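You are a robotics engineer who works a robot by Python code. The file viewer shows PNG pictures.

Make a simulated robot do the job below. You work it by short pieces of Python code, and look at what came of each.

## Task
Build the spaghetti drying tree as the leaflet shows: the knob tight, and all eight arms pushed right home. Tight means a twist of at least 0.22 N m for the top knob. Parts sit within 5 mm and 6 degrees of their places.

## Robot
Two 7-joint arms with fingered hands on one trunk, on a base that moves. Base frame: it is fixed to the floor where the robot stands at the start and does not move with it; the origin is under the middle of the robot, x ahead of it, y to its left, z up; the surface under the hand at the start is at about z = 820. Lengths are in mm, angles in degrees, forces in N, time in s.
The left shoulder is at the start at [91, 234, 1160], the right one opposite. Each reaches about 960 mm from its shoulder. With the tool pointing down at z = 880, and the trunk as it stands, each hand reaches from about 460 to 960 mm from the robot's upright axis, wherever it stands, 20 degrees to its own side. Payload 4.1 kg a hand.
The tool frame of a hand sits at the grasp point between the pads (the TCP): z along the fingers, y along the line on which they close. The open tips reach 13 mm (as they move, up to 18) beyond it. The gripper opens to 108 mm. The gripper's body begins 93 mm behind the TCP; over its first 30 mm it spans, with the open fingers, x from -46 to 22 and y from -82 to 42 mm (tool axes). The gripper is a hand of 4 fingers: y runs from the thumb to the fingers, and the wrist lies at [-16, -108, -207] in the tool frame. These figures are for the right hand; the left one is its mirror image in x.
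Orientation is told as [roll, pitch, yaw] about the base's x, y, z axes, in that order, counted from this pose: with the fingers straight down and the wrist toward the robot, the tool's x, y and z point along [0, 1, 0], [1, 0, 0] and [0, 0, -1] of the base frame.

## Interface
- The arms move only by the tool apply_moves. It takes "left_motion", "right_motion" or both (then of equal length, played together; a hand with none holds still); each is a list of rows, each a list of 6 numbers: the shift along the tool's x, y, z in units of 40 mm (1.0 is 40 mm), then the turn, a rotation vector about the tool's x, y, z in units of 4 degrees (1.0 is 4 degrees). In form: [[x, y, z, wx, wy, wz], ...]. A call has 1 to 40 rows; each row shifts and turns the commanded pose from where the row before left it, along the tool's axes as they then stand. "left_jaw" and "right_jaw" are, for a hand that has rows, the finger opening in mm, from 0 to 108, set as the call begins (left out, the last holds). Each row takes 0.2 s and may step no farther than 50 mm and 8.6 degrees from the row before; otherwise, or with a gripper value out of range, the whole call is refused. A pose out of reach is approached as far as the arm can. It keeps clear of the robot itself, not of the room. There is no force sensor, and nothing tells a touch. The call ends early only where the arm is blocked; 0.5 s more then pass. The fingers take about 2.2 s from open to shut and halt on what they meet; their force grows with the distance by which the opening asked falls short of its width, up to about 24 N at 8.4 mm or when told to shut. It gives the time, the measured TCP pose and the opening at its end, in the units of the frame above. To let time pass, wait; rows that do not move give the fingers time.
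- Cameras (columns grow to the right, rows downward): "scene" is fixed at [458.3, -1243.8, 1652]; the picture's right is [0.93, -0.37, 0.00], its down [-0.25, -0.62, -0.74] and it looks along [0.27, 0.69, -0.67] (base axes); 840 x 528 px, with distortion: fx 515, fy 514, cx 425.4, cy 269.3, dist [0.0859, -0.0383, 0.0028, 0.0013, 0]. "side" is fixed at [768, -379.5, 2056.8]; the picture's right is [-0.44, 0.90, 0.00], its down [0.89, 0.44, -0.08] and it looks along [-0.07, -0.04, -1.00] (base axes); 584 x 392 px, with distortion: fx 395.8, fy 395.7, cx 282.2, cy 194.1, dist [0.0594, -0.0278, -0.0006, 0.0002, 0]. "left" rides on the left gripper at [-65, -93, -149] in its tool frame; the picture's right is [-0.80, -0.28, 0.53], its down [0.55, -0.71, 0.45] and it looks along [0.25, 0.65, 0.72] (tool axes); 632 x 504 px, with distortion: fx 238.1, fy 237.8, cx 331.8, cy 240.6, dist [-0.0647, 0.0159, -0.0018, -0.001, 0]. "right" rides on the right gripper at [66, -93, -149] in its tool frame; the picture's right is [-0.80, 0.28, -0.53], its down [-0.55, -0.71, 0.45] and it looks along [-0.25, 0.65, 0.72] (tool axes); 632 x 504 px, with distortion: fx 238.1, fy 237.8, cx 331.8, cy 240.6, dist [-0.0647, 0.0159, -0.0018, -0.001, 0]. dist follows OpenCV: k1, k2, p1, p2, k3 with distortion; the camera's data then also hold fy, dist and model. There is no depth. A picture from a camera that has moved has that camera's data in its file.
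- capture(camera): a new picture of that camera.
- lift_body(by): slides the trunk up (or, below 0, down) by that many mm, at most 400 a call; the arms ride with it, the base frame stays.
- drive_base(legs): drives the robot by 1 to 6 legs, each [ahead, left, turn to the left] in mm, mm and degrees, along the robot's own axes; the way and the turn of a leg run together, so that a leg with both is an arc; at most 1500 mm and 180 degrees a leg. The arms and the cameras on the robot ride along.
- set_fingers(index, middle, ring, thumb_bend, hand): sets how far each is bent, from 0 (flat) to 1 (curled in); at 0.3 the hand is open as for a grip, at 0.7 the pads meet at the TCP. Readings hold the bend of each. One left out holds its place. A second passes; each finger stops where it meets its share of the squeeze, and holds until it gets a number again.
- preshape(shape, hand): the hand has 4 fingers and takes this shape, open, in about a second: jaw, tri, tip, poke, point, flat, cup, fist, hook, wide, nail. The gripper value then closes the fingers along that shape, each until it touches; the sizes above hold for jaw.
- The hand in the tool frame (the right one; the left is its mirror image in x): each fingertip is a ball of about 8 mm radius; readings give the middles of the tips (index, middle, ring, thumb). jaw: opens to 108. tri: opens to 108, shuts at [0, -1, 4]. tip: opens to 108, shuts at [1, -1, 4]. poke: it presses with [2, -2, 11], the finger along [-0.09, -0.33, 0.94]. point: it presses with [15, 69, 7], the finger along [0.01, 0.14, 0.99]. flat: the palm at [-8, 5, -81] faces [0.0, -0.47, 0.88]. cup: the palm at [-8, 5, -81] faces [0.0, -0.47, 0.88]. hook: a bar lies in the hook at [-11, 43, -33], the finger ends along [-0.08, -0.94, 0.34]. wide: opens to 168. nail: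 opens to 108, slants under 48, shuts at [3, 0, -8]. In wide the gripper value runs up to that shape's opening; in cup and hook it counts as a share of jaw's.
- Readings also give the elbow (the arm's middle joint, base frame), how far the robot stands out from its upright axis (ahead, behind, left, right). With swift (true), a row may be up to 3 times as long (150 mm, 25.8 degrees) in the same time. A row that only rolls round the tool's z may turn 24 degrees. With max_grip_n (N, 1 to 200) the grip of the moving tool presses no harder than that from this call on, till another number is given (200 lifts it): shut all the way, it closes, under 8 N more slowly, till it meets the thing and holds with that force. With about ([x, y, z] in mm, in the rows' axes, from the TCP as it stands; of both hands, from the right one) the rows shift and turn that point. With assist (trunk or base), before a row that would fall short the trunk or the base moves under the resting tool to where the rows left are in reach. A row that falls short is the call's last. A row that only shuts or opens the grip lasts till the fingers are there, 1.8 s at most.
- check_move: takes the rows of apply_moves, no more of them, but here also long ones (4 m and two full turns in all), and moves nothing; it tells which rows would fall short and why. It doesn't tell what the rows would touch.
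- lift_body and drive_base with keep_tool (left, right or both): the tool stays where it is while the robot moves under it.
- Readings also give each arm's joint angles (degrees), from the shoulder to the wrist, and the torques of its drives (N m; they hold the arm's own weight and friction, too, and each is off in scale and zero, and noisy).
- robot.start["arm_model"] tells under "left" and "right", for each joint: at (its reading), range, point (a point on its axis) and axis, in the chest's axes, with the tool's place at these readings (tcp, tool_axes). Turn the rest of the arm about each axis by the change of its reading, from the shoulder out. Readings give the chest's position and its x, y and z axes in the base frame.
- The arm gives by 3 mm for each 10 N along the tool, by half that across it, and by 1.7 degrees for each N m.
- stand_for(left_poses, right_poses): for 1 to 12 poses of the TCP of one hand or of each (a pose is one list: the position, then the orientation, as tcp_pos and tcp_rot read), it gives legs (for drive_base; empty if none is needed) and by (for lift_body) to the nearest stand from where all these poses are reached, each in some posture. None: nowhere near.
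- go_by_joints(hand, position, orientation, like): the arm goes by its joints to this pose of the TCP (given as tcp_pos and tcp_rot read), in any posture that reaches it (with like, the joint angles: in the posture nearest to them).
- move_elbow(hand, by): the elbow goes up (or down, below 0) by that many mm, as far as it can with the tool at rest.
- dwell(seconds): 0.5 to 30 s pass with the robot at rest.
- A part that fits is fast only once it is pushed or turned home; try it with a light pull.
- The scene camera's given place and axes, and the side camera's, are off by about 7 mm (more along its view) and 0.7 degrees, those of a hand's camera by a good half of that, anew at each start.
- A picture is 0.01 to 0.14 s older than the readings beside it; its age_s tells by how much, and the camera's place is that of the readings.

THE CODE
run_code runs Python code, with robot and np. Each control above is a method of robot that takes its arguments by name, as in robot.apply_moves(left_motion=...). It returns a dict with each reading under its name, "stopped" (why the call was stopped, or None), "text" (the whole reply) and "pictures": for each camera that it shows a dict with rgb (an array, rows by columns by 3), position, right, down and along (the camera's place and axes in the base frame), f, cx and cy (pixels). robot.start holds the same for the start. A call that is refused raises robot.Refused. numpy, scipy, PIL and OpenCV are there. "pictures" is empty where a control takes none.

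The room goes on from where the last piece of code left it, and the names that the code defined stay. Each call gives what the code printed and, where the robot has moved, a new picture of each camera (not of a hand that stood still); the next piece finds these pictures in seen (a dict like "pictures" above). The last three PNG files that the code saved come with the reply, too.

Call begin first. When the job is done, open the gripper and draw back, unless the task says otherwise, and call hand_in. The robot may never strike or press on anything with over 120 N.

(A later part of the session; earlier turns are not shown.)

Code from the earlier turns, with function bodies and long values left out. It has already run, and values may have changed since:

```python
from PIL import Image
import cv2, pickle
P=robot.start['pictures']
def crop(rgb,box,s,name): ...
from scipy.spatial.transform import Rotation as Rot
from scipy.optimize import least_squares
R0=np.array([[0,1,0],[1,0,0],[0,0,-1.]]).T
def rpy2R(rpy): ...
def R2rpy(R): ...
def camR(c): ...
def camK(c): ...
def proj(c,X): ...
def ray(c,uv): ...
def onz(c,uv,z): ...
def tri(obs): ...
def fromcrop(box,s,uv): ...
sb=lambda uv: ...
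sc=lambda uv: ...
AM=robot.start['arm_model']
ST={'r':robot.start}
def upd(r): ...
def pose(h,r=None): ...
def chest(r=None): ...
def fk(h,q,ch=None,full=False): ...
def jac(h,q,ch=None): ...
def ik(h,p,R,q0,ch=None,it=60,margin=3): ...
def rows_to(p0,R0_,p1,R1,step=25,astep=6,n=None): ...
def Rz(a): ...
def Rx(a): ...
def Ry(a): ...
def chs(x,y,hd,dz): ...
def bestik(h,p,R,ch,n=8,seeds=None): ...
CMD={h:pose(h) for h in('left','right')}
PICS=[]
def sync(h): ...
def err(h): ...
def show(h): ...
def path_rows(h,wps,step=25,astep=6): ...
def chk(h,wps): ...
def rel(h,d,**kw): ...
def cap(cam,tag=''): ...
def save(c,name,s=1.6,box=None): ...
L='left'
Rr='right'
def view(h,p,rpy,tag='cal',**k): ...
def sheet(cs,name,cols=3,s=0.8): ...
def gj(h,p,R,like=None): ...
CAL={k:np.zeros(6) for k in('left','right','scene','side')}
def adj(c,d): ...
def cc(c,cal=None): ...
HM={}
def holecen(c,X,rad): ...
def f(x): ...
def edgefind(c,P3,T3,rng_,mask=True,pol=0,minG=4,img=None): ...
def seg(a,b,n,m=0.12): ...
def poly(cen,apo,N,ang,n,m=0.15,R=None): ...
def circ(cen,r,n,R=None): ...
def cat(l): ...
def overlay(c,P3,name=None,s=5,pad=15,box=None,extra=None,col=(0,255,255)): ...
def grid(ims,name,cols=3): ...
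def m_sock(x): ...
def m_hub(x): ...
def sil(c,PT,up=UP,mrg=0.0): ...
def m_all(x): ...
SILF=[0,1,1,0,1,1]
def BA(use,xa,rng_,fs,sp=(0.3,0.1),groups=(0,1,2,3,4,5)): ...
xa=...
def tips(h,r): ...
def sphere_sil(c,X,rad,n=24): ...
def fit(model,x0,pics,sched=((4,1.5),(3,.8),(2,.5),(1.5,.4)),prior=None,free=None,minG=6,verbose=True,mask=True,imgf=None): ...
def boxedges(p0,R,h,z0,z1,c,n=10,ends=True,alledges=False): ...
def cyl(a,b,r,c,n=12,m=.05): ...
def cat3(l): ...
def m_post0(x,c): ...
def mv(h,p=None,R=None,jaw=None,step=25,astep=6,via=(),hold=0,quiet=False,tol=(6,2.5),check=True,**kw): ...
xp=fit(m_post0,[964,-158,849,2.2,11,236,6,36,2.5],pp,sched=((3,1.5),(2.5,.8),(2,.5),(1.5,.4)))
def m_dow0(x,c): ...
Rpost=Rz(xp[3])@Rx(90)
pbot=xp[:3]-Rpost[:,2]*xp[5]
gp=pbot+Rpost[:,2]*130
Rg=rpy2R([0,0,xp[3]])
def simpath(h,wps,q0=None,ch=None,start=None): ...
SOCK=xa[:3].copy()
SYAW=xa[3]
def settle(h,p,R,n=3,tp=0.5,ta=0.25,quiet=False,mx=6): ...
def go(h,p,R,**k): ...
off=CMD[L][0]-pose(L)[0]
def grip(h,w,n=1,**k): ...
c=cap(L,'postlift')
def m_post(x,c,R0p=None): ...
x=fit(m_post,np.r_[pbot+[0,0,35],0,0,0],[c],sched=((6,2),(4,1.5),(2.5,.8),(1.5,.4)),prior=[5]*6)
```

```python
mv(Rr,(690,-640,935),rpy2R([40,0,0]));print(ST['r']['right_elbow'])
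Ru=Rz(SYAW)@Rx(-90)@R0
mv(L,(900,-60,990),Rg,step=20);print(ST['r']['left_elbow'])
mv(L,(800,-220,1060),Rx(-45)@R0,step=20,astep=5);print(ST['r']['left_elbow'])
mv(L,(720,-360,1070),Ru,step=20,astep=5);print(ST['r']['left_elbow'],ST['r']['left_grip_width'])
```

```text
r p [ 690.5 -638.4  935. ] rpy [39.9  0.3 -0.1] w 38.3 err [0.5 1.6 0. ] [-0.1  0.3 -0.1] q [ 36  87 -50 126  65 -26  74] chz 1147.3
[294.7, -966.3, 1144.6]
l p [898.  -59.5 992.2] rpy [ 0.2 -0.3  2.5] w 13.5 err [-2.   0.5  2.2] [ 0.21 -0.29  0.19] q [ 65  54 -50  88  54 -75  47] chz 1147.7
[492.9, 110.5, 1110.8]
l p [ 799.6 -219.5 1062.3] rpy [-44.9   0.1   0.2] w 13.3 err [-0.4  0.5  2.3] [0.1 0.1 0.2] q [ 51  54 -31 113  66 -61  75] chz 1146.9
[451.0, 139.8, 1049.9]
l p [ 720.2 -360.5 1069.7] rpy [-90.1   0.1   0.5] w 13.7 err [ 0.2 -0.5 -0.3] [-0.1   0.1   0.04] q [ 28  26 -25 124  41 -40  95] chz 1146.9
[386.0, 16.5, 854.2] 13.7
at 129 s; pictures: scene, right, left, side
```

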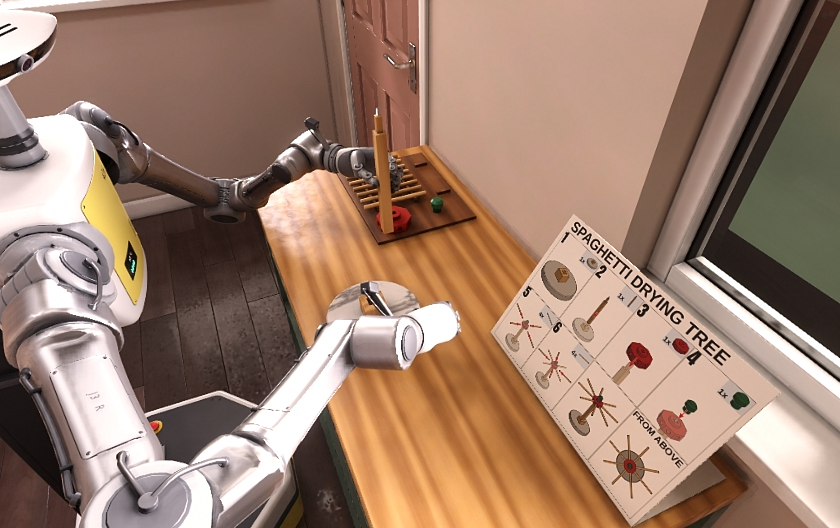

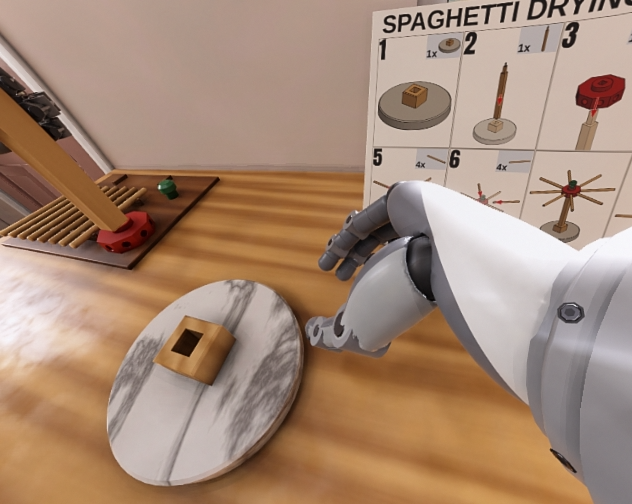

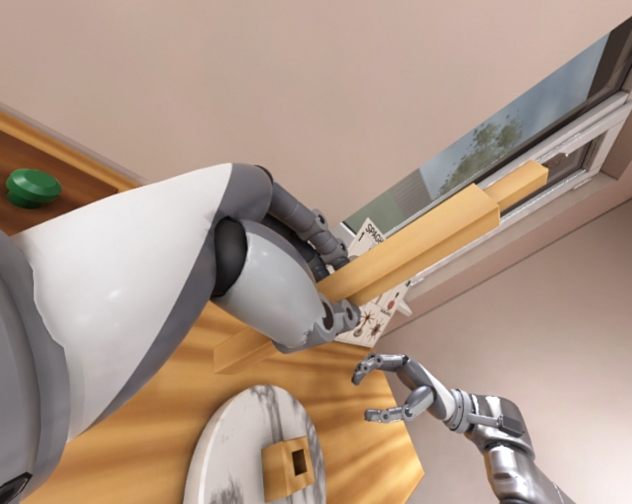

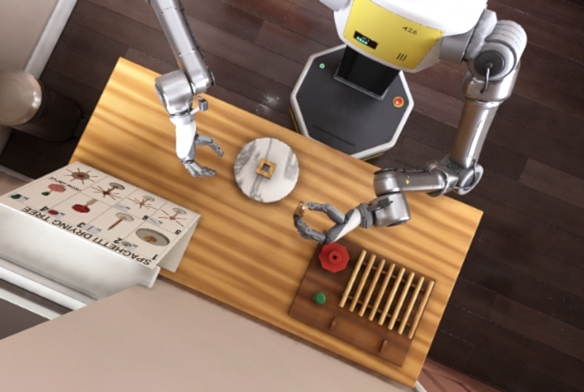

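```python
def inhand(h,c,p,R):
    pt,Rt=pose(h,c['r']); return Rt.T@(p-pt),Rt.T@R
def fromhand(h,g,r=None):
    pt,Rt=pose(h,r); return pt+Rt@g[0],Rt@g[1]
def toolfor(g,p,R):
    Rt=R@g[1].T; return np.array(p,float)-Rt@g[0],Rt
GP=inhand(L,c,x[:3],Rot.from_rotvec(np.radians(x[3:6])).as_matrix()@Rpost);print(GP)
r=upd(robot.move_elbow(hand=L,by=170));show(L);print(r['left_elbow'])
mv(L,SOCK+[0,0,165],Ru,step=15,hold=2);print(ST['r']['left_elbow'])
def measpost(sched=((7,2),(4,1.5),(2.5,.8),(1.5,.4)),cams=(L,Rr,'scene'),prior=[4]*6):
    global GP
    upd(robot.dwell(seconds=0.5));cs=[cap(k,'post') for k in cams]
    p,ST['Rp']=fromhand(L,GP)
    x=fit(m_post,np.r_[p,0,0,0],cs,sched=sched,prior=prior)
    R=Rot.from_rotvec(np.radians(x[3:6])).as_matrix()@ST['Rp']
    grid([overlay(c,(lambda o:o[0][o[2]])(m_post(x,c)),s=-700,pad=25) for c in cs],'a.png')
    GP=inhand(L,cs[0],x[:3],R);print('post bottom-sock',x[:3]-SOCK,'tilt/yaw',Rot.from_matrix(R).as_euler('xyz',degrees=True),'inhand',GP[0])
    return x[:3],R
pb,Rb=measpost()
```

```text
(array([127.48,  -6.63,  -3.59]), array([[ 0.05, -0.05, -1.  ],
       [ 1.  ,  0.04,  0.04],
       [ 0.04, -1.  ,  0.05]]))
l p [ 720.1 -360.5 1069.5] rpy [-90.1   0.1   0.5] w 14.4 err [ 0.1 -0.5 -0.5] [-0.1   0.1   0.04] q [ 44  51 -55 114 -16 -13 170] chz 1146.5
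[434.1, 127.5, 988.3]
l p [ 636.4 -507.9 1051.9] rpy [-90.1   0.1   0.4] w 13.9 err [0.75 0.61 1.23] [-0.1   0.1  -0.06] q [ 39  25 -57 122 -10 -38 144] chz 1146.2
[438.2, -11.6, 883.3]
fit n [13, 7, 31] med 0.36 
 x [ 632.25 -506.98  922.21   -0.64   -1.41   -1.62] 
 sd [0.57 0.71 0.48 0.24 0.13 2.22]
post bottom-sock [-3.4   1.53 36.54] tilt/yaw [ 2.09  1.3  -3.25] inhand [129.79  -4.02  -0.98]
at 135 s; pictures: scene, left, side
```

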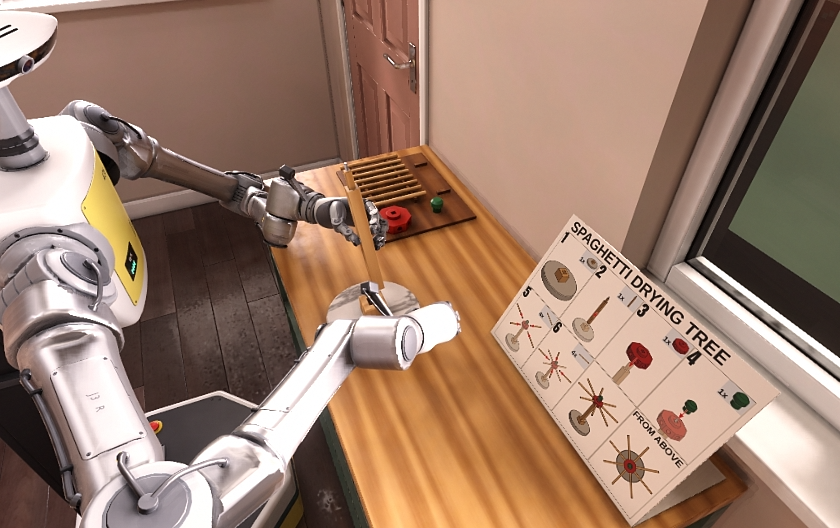

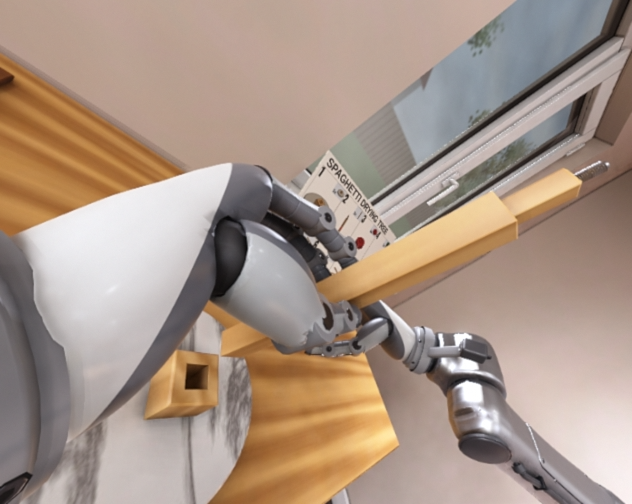

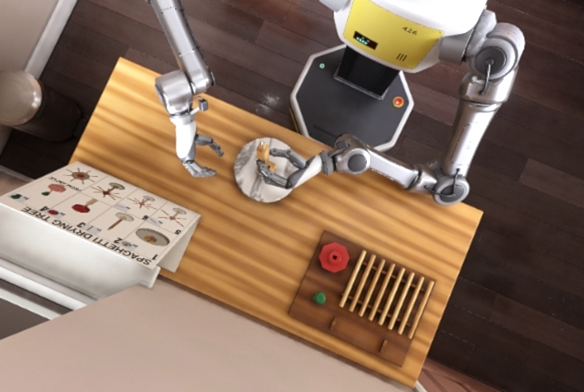

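```python
r=ST['r'];print(r['left_fingertips'],r['left_bend'],r['left_grip_width'])
cs=[cap(k,'post') for k in (L,Rr,'scene')]
save(cs[1],'b.png',2);save(cs[2],'c.png',5,(290,140,450,340))
```

```text
[[-16.3, 9.2, 2.6], [10.0, 14.1, 5.4], [28.3, 16.9, 0.7], [0.7, -20.0, 2.7]] [0.69, 0.65, 0.64, 0.61] 12.2
at 135 s; pictures: b.png, c.png
```

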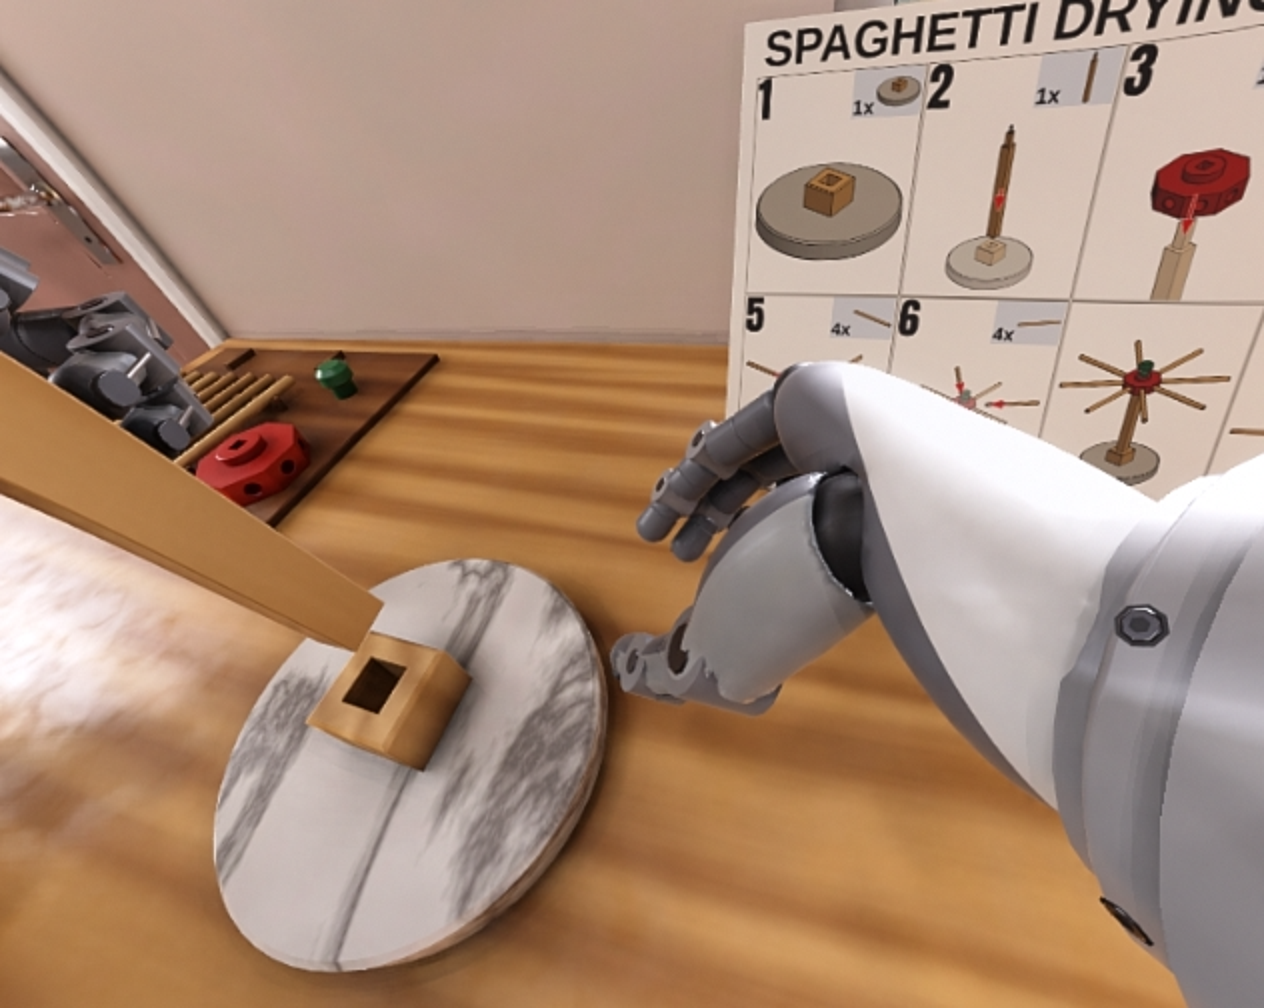

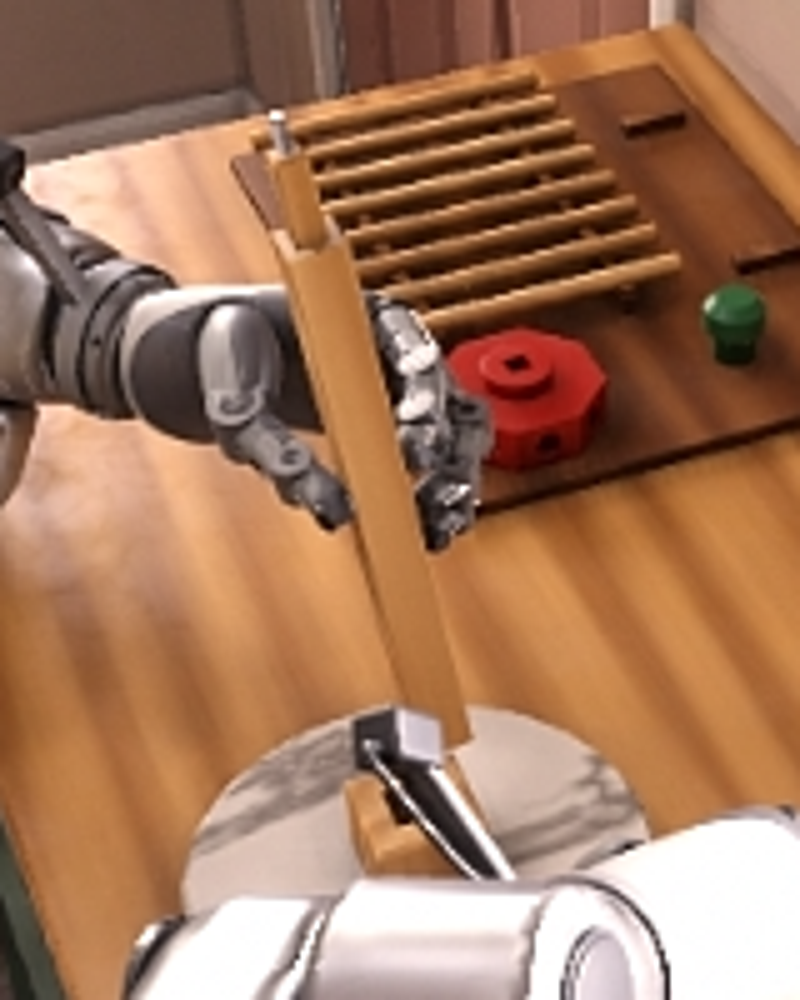

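```python
base_g=np.array([[0,0,-1.],[1,0,0],[0,-1,0]])
Rg_=Rz(9)@Ry(1)@base_g; GP=(np.array([0,-4,0.])-Rg_[:,2]*129,Rg_)
pb,Rb=measpost()
for i in range(2):
    upd(robot.dwell(seconds=1.0));print(ST['r']['left_fingertips'])
pb,Rb=measpost(sched=((4,1.5),(2.5,.8),(1.5,.4)))
Image.open('a.png').save('b.png')
```

```text
fit n [9, 5, 31] med 0.35 
 x [ 654.29 -508.9   921.77   -3.66   -1.5     0.45] 
 sd [0.42 1.06 0.58 0.35 0.15 1.69]
post bottom-sock [18.64 -0.39 36.1 ] tilt/yaw [ -2.84 -10.24   1.49] inhand [130.17  18.23   1.09]
[[-5.4, 12.7, 4.0], [9.9, 12.8, 4.1], [26.7, 10.8, -0.8], [0.9, -19.7, 3.1]]
[[-5.4, 12.7, 4.0], [9.9, 12.8, 4.1], [26.7, 10.8, -0.8], [0.9, -19.7, 3.1]]
fit n [11, 4, 31] med 0.41 
 x [ 654.93 -509.56  920.72    0.22   -0.13   -2.7 ] 
 sd [0.34 1.06 0.34 0.45 0.16 1.75]
post bottom-sock [19.28 -1.06 35.04] tilt/yaw [ -2.62 -10.47  -1.25] inhand [131.25  18.64   1.76]
at 138 s; pictures: scene, side
```

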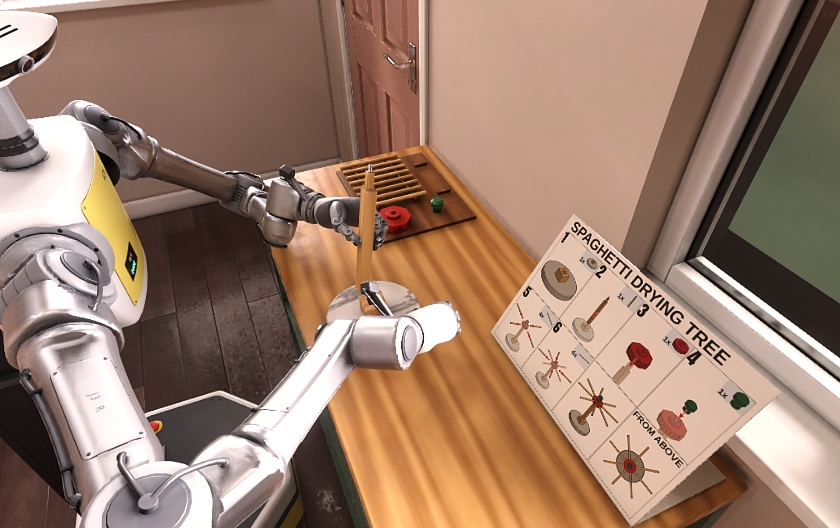

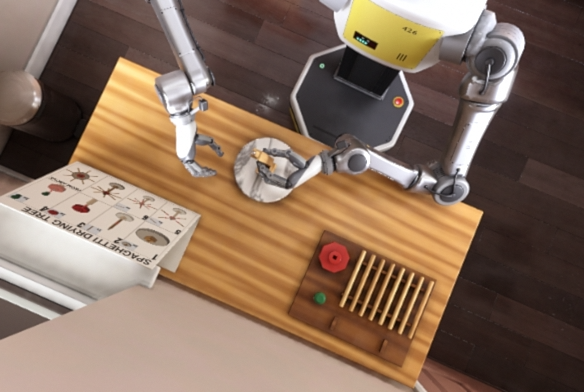

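```python
ims=[]
for i in range(8):
    upd(robot.dwell(seconds=0.5));c=cap('scene');print(ST['r']['time_s'],ST['r']['left_fingertips'],ST['r']['left_bend'])
    ims.append(cv2.resize(c['rgb'][150:320,320:410].astype(np.uint8),None,fx=2.4,fy=2.4))
grid(ims,'a.png',8)
save(cap(L),'b.png',1.5)
```

```text
138.5 [[-5.4, 12.7, 4.0], [9.9, 12.8, 4.1], [26.7, 10.8, -0.8], [0.9, -19.7, 3.1]] [0.67, 0.66, 0.68, 0.62]
139.0 [[-5.4, 12.7, 4.0], [9.9, 12.8, 4.1], [26.7, 10.8, -0.8], [0.8, -20.1, 3.0]] [0.67, 0.66, 0.68, 0.62]
139.5 [[-5.4, 12.7, 4.0], [9.9, 12.8, 4.1], [27.6, 12.2, 1.9], [0.7, -18.7, 3.0]] [0.67, 0.66, 0.67, 0.61]
140.0 [[-5.4, 12.7, 4.0], [9.9, 12.8, 4.1], [26.7, 11.3, 0.1], [0.7, -18.7, 3.0]] [0.67, 0.66, 0.68, 0.61]
140.6 [[-9.3, 12.3, 3.8], [9.7, 13.2, 4.3], [26.7, 12.6, 1.6], [0.7, -18.7, 3.0]] [0.67, 0.66, 0.66, 0.61]
141.1 [[-8.4, 12.7, 3.8], [10.2, 13.2, 3.4], [28.2, 13.0, 1.2], [0.7, -18.7, 3.0]] [0.66, 0.65, 0.66, 0.61]
141.6 [[-10.0, 13.0, 4.1], [10.2, 13.2, 3.4], [27.9, 14.1, 1.1], [0.7, -18.7, 3.0]] [0.67, 0.65, 0.66, 0.61]
142.1 [[-7.8, 13.7, 3.5], [10.2, 13.2, 3.4], [28.4, 12.9, 0.2], [0.7, -18.7, 3.0]] [0.66, 0.66, 0.66, 0.61]
at 142 s; pictures: scene, side, a.png, b.png
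```

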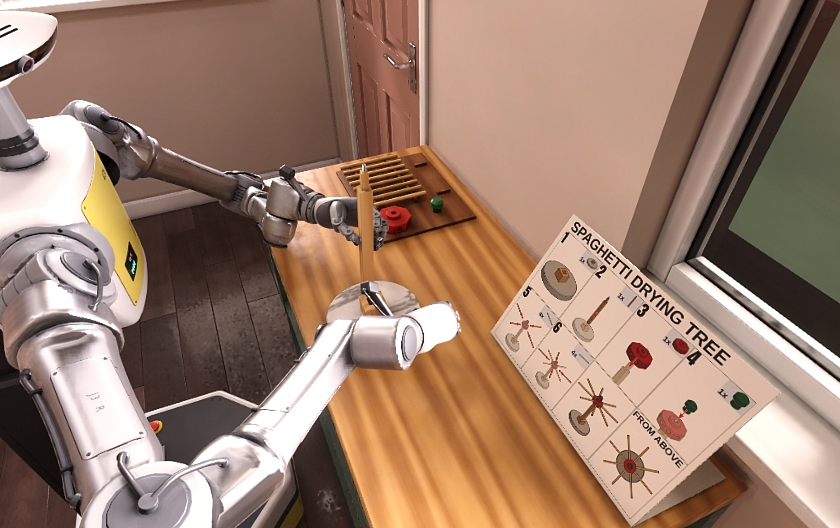

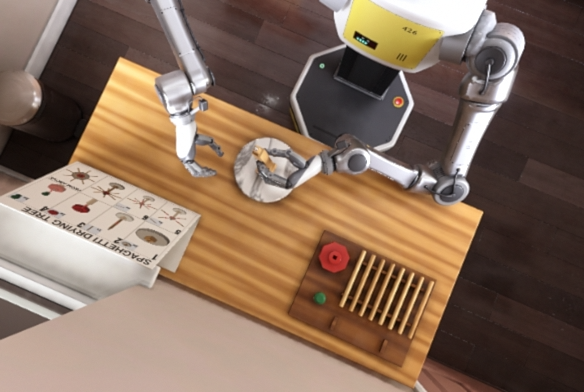

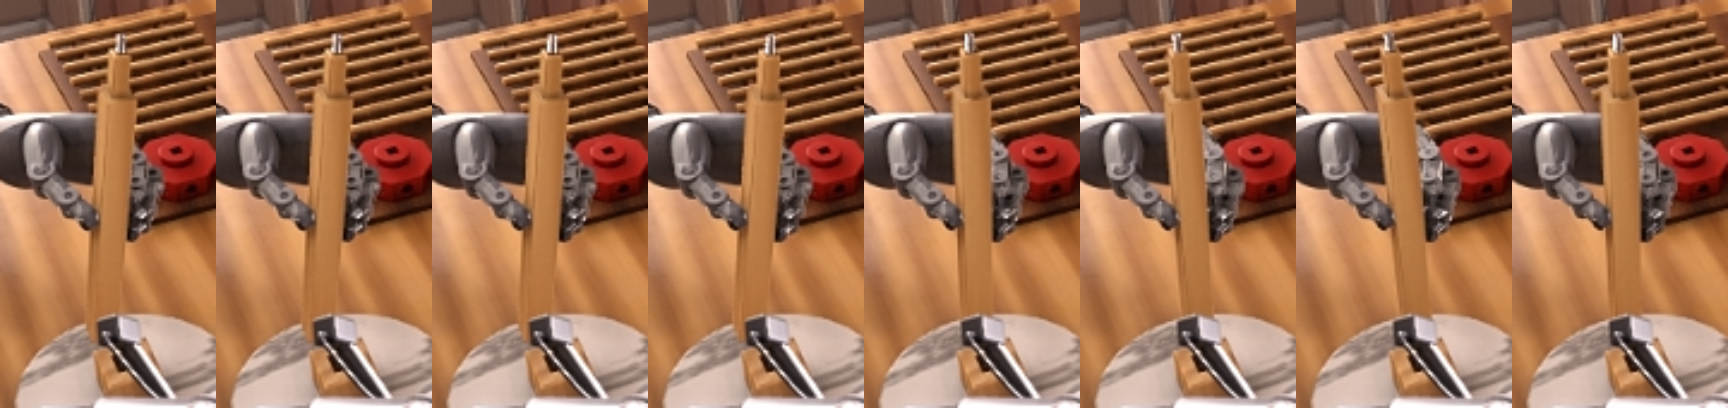

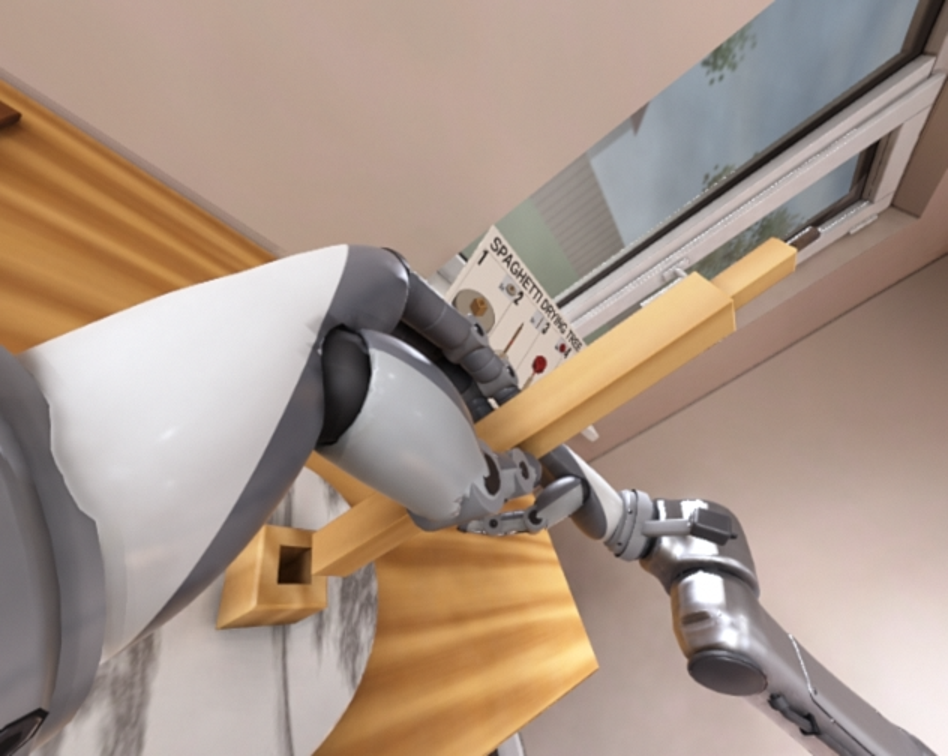

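```python
def watch(n=8,dt=0.5,box=(320,150,410,320),h=L):
    ims=[]
    for i in range(n):
        upd(robot.dwell(seconds=dt));c=cap('scene');PICS.pop();print(ST['r']['time_s'],ST['r'][h+'_fingertips'],ST['r'][h+'_grip_width'])
        s=min(1750/n/(box[2]-box[0]),4)
        ims.append(cv2.resize(c['rgb'][box[1]:box[3],box[0]:box[2]].astype(np.uint8),None,fx=s,fy=s))
    grid(ims,'a.png',n)
grip(L,0,max_grip_n=10)
watch(10,0.7)
```

```text
l p [ 636.5 -507.7 1052. ] rpy [-90.1   0.1   0.4] w 15.4 err [0.85 0.81 1.33] [-0.1   0.1  -0.06] q [ 39  25 -57 122 -10 -38 144] chz 1146.2
  tips [[-10.2, 13.5, 3.8], [10.6, 13.1, 4.8], [28.2, 13.2, 1.1], [1.3, -19.4, 2.4]]
143.5 [[-9.6, 12.3, 5.3], [9.8, 14.8, 5.1], [27.8, 15.1, -0.3], [1.3, -19.4, 2.4]] 14.2
144.2 [[-9.4, 13.4, 4.5], [9.8, 14.8, 5.1], [27.8, 15.1, -0.3], [1.3, -19.4, 2.4]] 15.5
144.9 [[-9.0, 12.9, 3.7], [9.9, 15.0, 3.9], [26.8, 14.6, 0.2], [1.3, -19.4, 2.4]] 16.5
145.6 [[-9.0, 12.9, 3.7], [9.9, 15.0, 3.9], [26.8, 14.6, 0.2], [1.3, -19.4, 2.4]] 16.5
146.3 [[-9.0, 12.9, 3.7], [9.9, 15.0, 3.9], [26.8, 14.6, 0.2], [1.3, -19.4, 2.4]] 16.5
147.0 [[-9.0, 12.9, 3.7], [9.9, 15.0, 3.9], [26.8, 14.6, 0.2], [1.3, -19.4, 2.4]] 16.5
147.7 [[-9.0, 12.9, 3.7], [9.9, 15.0, 3.9], [26.8, 14.6, 0.2], [1.3, -19.4, 2.4]] 16.5
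148.4 [[-9.0, 12.9, 3.7], [9.9, 15.0, 3.9], [26.8, 14.6, 0.2], [1.3, -19.4, 2.4]] 16.5
149.1 [[-9.0, 12.9, 3.7], [9.9, 15.0, 3.9], [26.8, 14.6, 0.2], [1.3, -19.4, 2.4]] 16.5
149.8 [[-9.0, 12.9, 3.7], [9.9, 15.0, 3.9], [26.8, 14.6, 0.2], [1.3, -19.4, 2.4]] 16.5
at 150 s; pictures: scene, side, a.png
```

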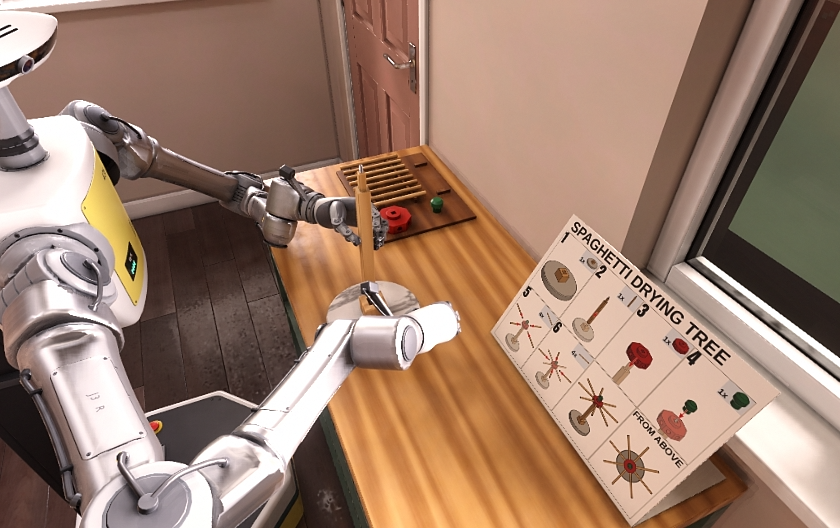

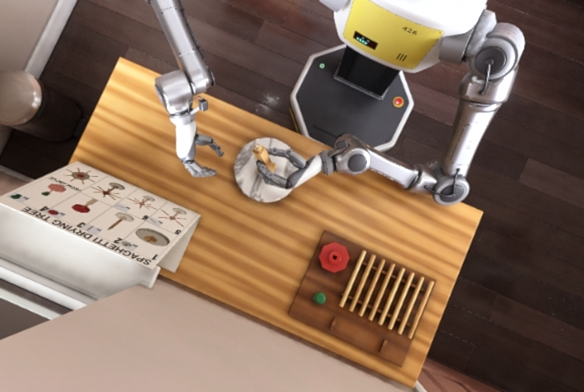

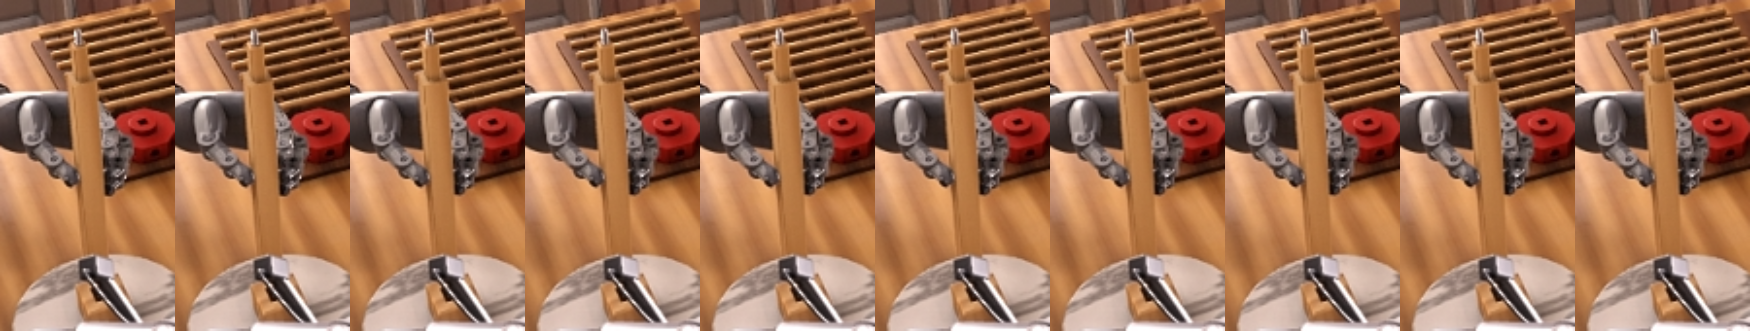

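```python
def grid(ims,name,cols=3):
    H=max(i.shape[0] for i in ims);W=max(i.shape[1] for i in ims)
    o=np.zeros((H*((len(ims)+cols-1)//cols),W*min(cols,len(ims)),3),np.uint8)
    for i,m in enumerate(ims): o[H*(i//cols):H*(i//cols)+m.shape[0],W*(i%cols):W*(i%cols)+m.shape[1]]=m
    s=min(1,1800/max(o.shape[:2]))
    if s<1: o=cv2.resize(o,None,fx=s,fy=s,interpolation=cv2.INTER_AREA)
    Image.fromarray(o).save(name)
def m_post(x,c):
    R=Rot.from_rotvec(np.radians(x[3:6])).as_matrix()@ST['Rp'];p=x[:3]
    t=boxedges(p,R,5.9,xp[5]+6,xp[5]+xp[7],c,4);t[2][16:28]=False
    return cat3([boxedges(p,R,10.95,0,xp[5],c,24,alledges=ST.get('alle',False) and c['cam']!='scene'),t])
def measpost(sched=((8,2),(5,1.5),(2.5,.8),(1.5,.4)),cams=(L,Rr,'scene'),prior=[4]*6,cs=None):
    global GP
    if cs is None: upd(robot.dwell(seconds=0.5));cs=[cap(k,'post') for k in cams]
    p,ST['Rp']=fromhand(L,GP);ST['alle']=False
    x=fit(m_post,np.r_[p,0,0,0],cs,sched=sched,prior=prior,verbose=False);ST['alle']=True
    x=fit(m_post,x,cs,sched=((2,.5),(1.5,.4)),prior=prior,minG=3)
    R=Rot.from_rotvec(np.radians(x[3:6])).as_matrix()@ST['Rp']
    grid([overlay(c,(lambda o:o[0][o[2]])(m_post(x,c)),s=-880,pad=25) for c in cs[:2]],'a.png')
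    GP=inhand(L,cs[0],x[:3],R);print('post bottom-sock',x[:3]-SOCK,'tilt/yaw',Rot.from_matrix(R).as_euler('xyz',degrees=True),'inhand',GP[0])
    return x[:3],R
Rg_=Rz(1)@Ry(1)@base_g; GP=(np.array([0,-3,0.])-Rg_[:,2]*129,Rg_)
pb,Rb=measpost()
```

```text
fit n [60, 41, 64] med 0.25 
 x [ 630.73 -502.87  923.62    1.06    2.1    -0.1 ] 
 sd [0.13 0.33 0.29 0.12 0.07 0.39]
post bottom-sock [-4.92  5.64 37.94] tilt/yaw [1.97 1.19 0.31] inhand [128.38  -5.51  -5.09]
at 150 s; pictures: scene, side, a.png
```

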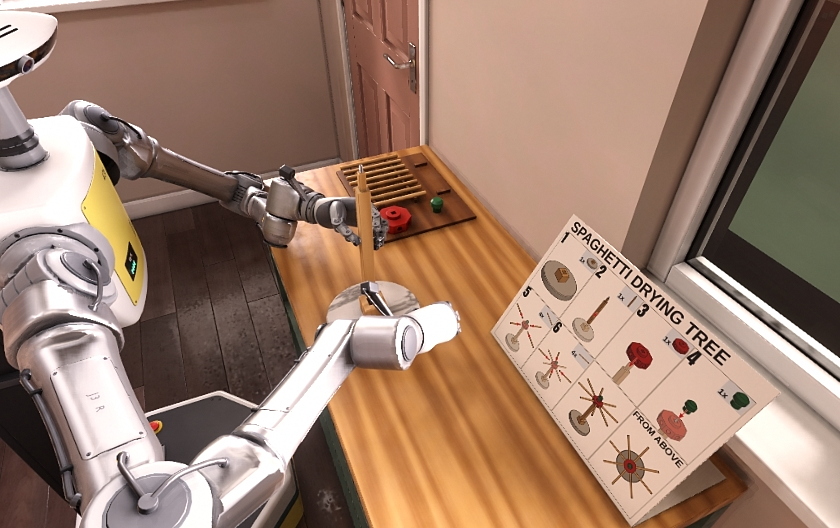

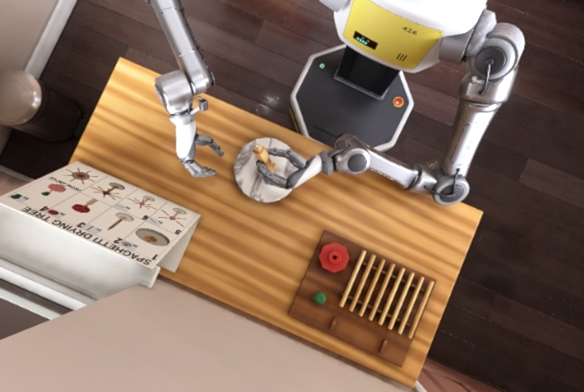

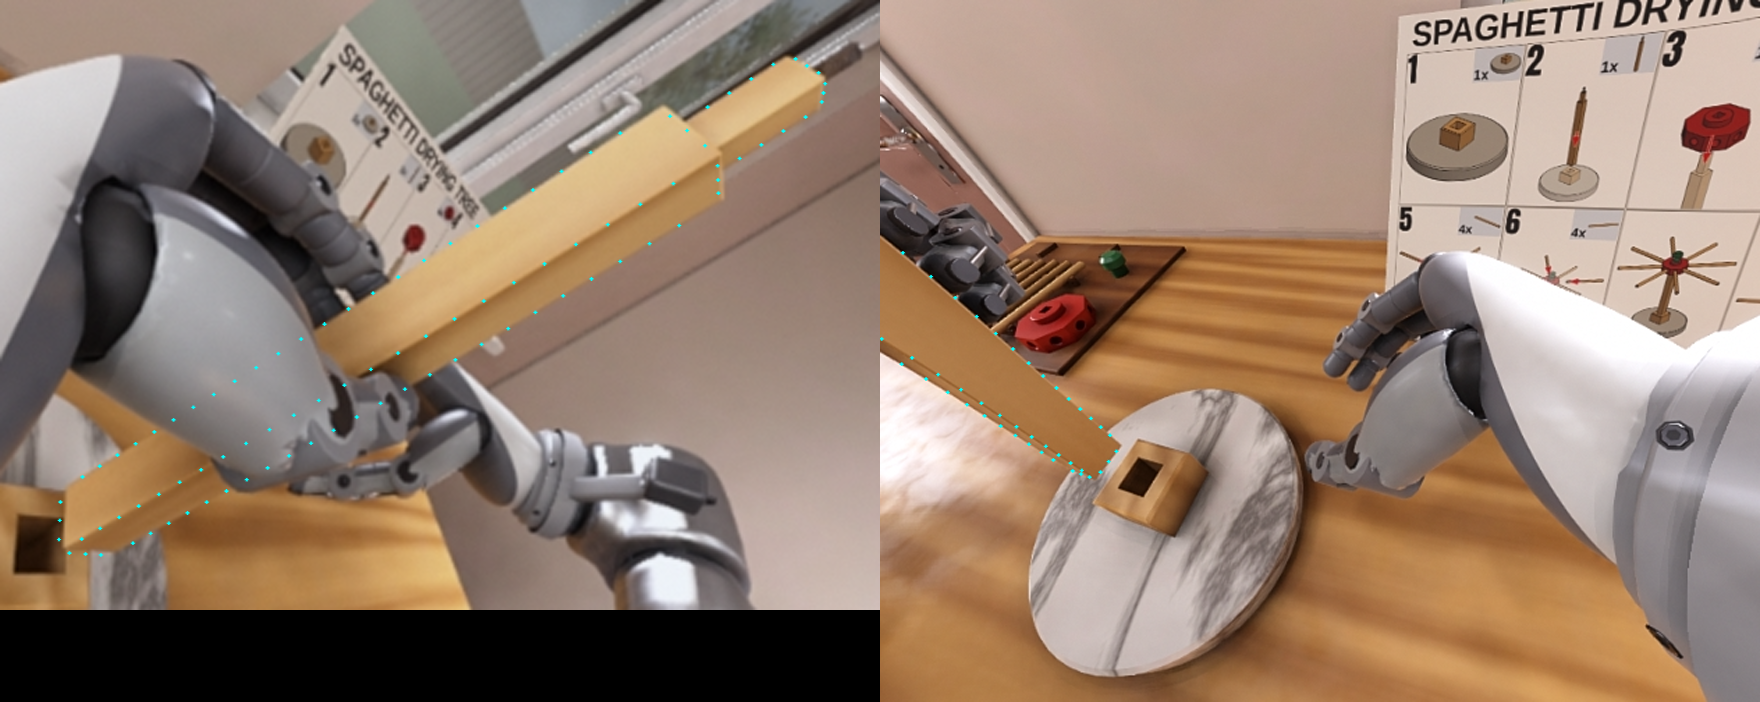

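```python
mv(Rr,(620,-660,950),rpy2R([40,0,-35]),hold=2)
Rt=Rz(SYAW)
p,R=toolfor(GP,SOCK+[0,0,14],Rt);go(L,p,R,step=8,astep=2);print(ST['r']['left_elbow'])
def postmask(c,p,R,grow=5):
    m=HM[c['cam']].copy() if c['cam'] in HM else np.zeros(c['rgb'].shape[:2],np.uint8)
    V=np.array([p+R@np.array([a*11,b*11,z]) for a in(1,-1) for b in(1,-1) for z in(0,40,80,110)])
    mm=np.zeros_like(m);cv2.fillConvexPoly(mm,cv2.convexHull(proj(cc(c),V).clip(-2000,2000).astype(np.int32)),1)
    return m|cv2.dilate(mm,np.ones((2*grow+1,)*2,np.uint8))
def refcam(c,mask=True,sp=(0.5,0.12),xs=None):
    xs=xa[:10] if xs is None else xs
    G=[poly(xs[:3],xs[4],4,xs[3],6),poly(xs[:3],xs[5],4,xs[3],8),circ(xs[6:9],xs[9],60)];Pa,Ta=cat(G);c.pop('d',None);d=np.zeros(6)
    for rg in(2.5,1.5):
        vis=np.concatenate([(sil(c,g,mrg=0.02) if f_ else np.ones(len(g[0]),bool)) for g,f_ in zip(G,SILF)])
        ok,uv,n,b=edgefind(c,Pa,Ta,rg,mask=mask,minG=7);ok&=vis
        def f(d):
            e=((proj(adj(c,CAL[c['cam']]+d),Pa[ok])-uv[ok])*n[ok]).sum(1)
            return np.r_[np.sign(e)*.4*np.sqrt(np.log1p((e/.4)**2))/.5,d/([sp[0]]*3+[sp[1]]*3)]
        d=least_squares(f,d).x;c['d']=d
    print(' refcam',c['cam'],ok.sum(),d)
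def measpost2():
    upd(robot.dwell(seconds=0.5));cs=[cap(k,'post') for k in(L,Rr)]
    p,R=fromhand(L,GP)
    for c in cs: refcam(c,postmask(c,p,R))
    return measpost(cs=cs,sched=((4,1.5),(2.5,.8),(1.5,.4)))
pb,Rb=measpost2()
```

```text
r p [ 618.5 -661.1  949.4] rpy [ 39.9   0.1 -35.2] w 38.3 err [-1.5 -1.1 -0.6] [-0.02  0.14 -0.2 ] q [  87  100 -125  145   -4  -47  162] chz 1145.7
l p [ 640.4 -507.8 1030.2] rpy [-91.9  -1.2   0.9] w 15.3 err [1.68 1.11 1.96] [ 0.18 -0.11  0.32] q [ 34  23 -57 119 -15 -32 144] chz 1145.7
l settled [ 638.3 -507.8 1026.3] res [-0.42  1.11 -1.94] [-0.23  0.29 -0.19] n 2
[415.2, -19.7, 856.3]
 refcam left 29 [-0.48 -0.53 -0.22  0.1  -0.08  0.06]
 refcam right 38 [-0.1   0.05 -0.34 -0.1  -0.04 -0.02]
fit n [68, 34] med 0.26 
 x [ 635.44 -511.71  899.09   -0.12   -0.25    0.8 ] 
 sd [0.18 0.28 0.32 0.14 0.08 0.42]
post bottom-sock [-0.21 -3.2  13.41] tilt/yaw [-0.25  0.04  1.07] inhand [127.22  -4.77  -0.9 ]
at 160 s; pictures: scene, right, left, side, a.png
```

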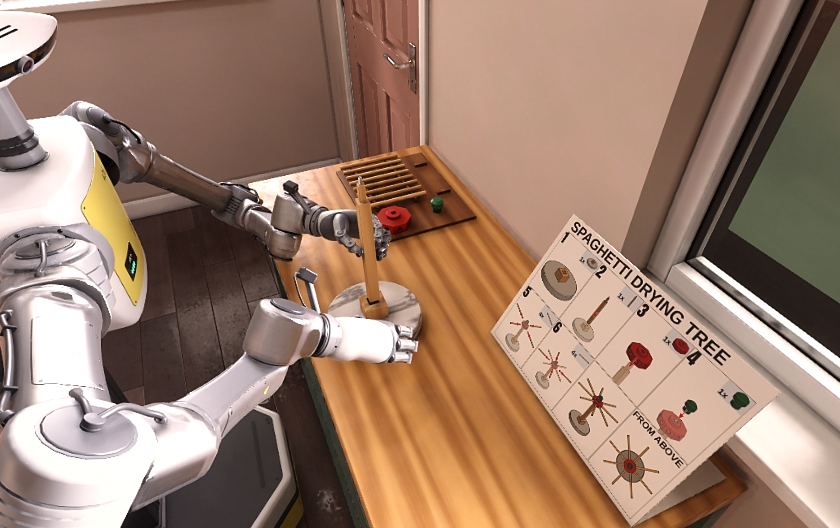

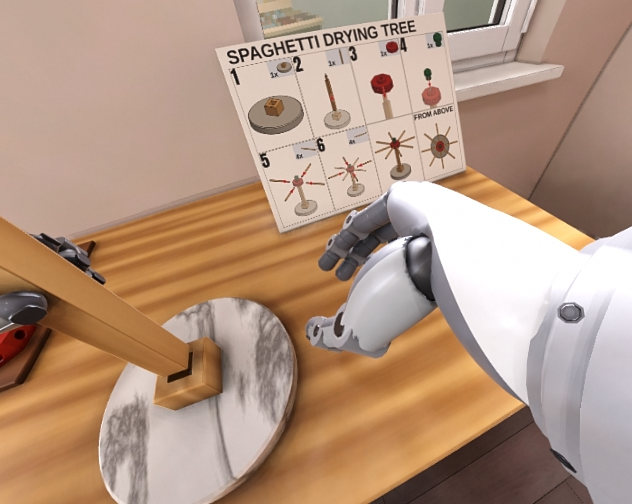

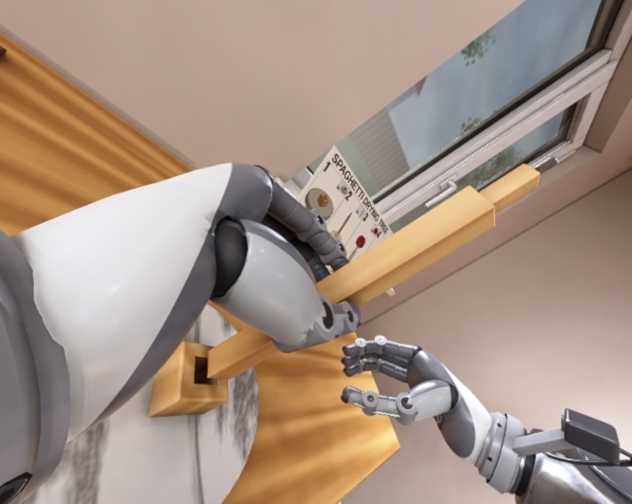

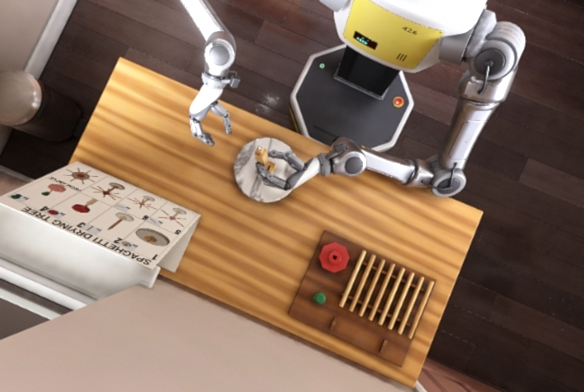

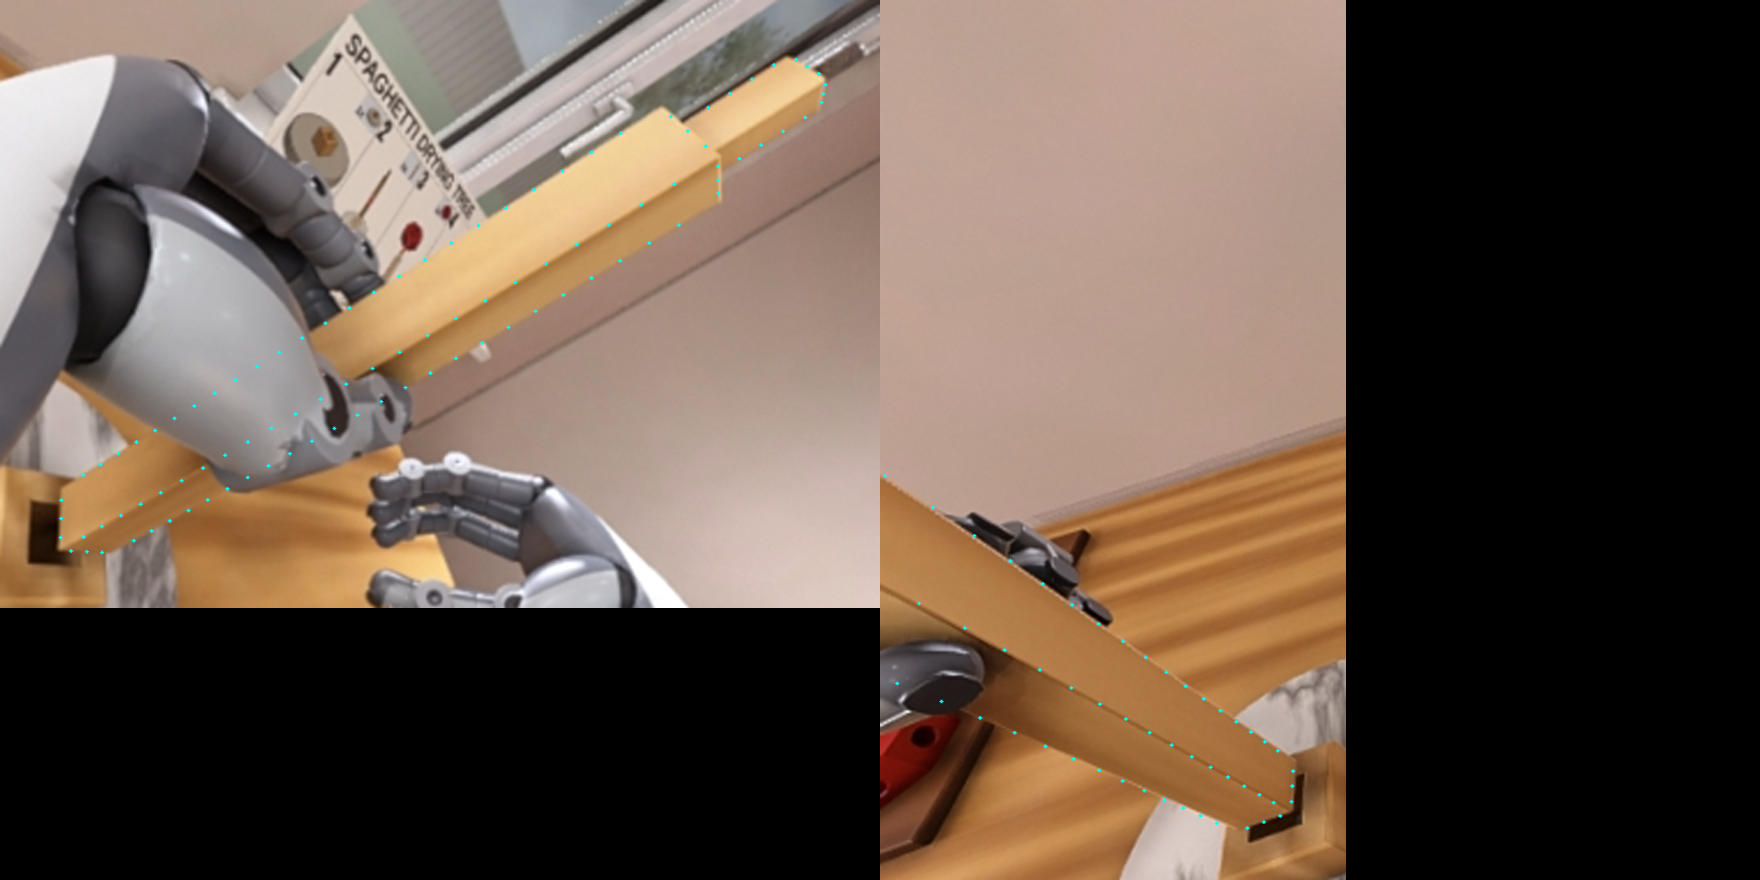

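```python
print(ST['r']['left_joint torques'])
cp,cR=chest();q0=np.array(ST['r']['left_joint angles']);p,R=pose(L)
for dz in(0,100,150,200):
    q=q0.copy()
    for t in np.linspace(0,1,6): q,e=ik(L,p,R,q,(cp+[0,0,dz*t],cR))
    print(dz);simpath(L,[(p,R),(p-[0,0,52],R)],q0=q,ch=(cp+[0,0,dz],cR))
print('edge',onz(cc(dict(P['side'],cam='side')),(482,212),822),onz(cc(dict(P['side'],cam='side')),(121,58),822))
```

```text
[15.15, -0.3, 4.43, 9.15, -0.85, 1.04, 0.15]
0
[ 638. -508. 1026.] q [ 34.  23. -57. 118. -15. -31. 144.] err 0 margin 26 elbow [415. -19. 859.] wrist [ 529. -302. 1001.]
[ 638. -508.  974.] q [ 28.  21. -56. 112. -20. -23. 143.] err 0 margin 29 elbow [378. -26. 831.] wrist [ 529. -302.  949.]
100
[ 638. -508. 1026.] q [ 22.  18. -54. 106. -23. -16. 141.] err 0 margin 31 elbow [344. -38. 909.] wrist [ 529. -302. 1001.]
[ 638. -508.  974.] q [ 17.  14. -52.  99. -27.  -7. 139.] err 0 margin 33 elbow [309. -56. 891.] wrist [ 529. -302.  949.]
150
[ 638. -508. 1026.] q [ 17.  15. -52.  99. -26.  -7. 139.] err 0 margin 33 elbow [310. -56. 941.] wrist [ 529. -302. 1001.]
[ 638. -508.  974.] q [ 12.  10. -48.  91. -29.   2. 135.] err 0 margin 33 elbow [280. -79. 928.] wrist [ 529. -302.  949.]
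200
[ 638. -508. 1026.] q [ 12.  11. -48.  91. -29.   2. 135.] err 0 margin 34 elbow [281. -78. 979.] wrist [ 529. -302. 1001.]
[ 638. -508.  974.] q [  9.   6. -45.  82. -29.  10. 130.] err 0 margin 29 elbow [ 260. -104.  971.] wrist [ 529. -302.  949.]
edge [456.73 146.48 822.  ] [  519.52 -1084.95   822.  ]
at 160 s; pictures: none, as the robot has not moved
```

```python
rel(L,[0,0,6],quiet=True)
r=upd(robot.lift_body(by=110,keep_tool='both'));show(L);show(Rr);print(r['left_elbow'],r['right_elbow'])
mv(L,hold=1);mv(Rr,hold=1)
```

```text
l p [ 637.1 -510.2 1032.8] rpy [-92.3  -0.8   0.4] w 16.0 err [-1.11 -0.21  1.11] [ 0.09  0.21 -0.16] q [ 21  18 -54 106 -23 -15 140] chz 1255.0
r p [ 618.8 -661.3  949.1] rpy [ 39.9   0.2 -35.1] w 38.3 err [-1.2 -1.3 -0.9] [ 0.03  0.22 -0.1 ] q [  61   89 -113  134  -21  -50  172] chz 1255.0
[336.2, -41.9, 917.3] [315.6, -958.2, 1292.3]
l p [ 637.7 -509.3 1033.1] rpy [-92.2  -0.8   0.4] w 16.0 err [-0.51  0.69  1.41] [ 0.19  0.21 -0.16] q [ 21  18 -54 106 -23 -15 140] chz 1255.1
r p [ 618.8 -661.3  949.5] rpy [ 39.9   0.2 -35.1] w 38.3 err [-1.2 -1.3 -0.5] [ 0.03  0.22 -0.1 ] q [  61   89 -113  134  -21  -50  172] chz 1255.1
at 164 s; pictures: scene, left, side
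```

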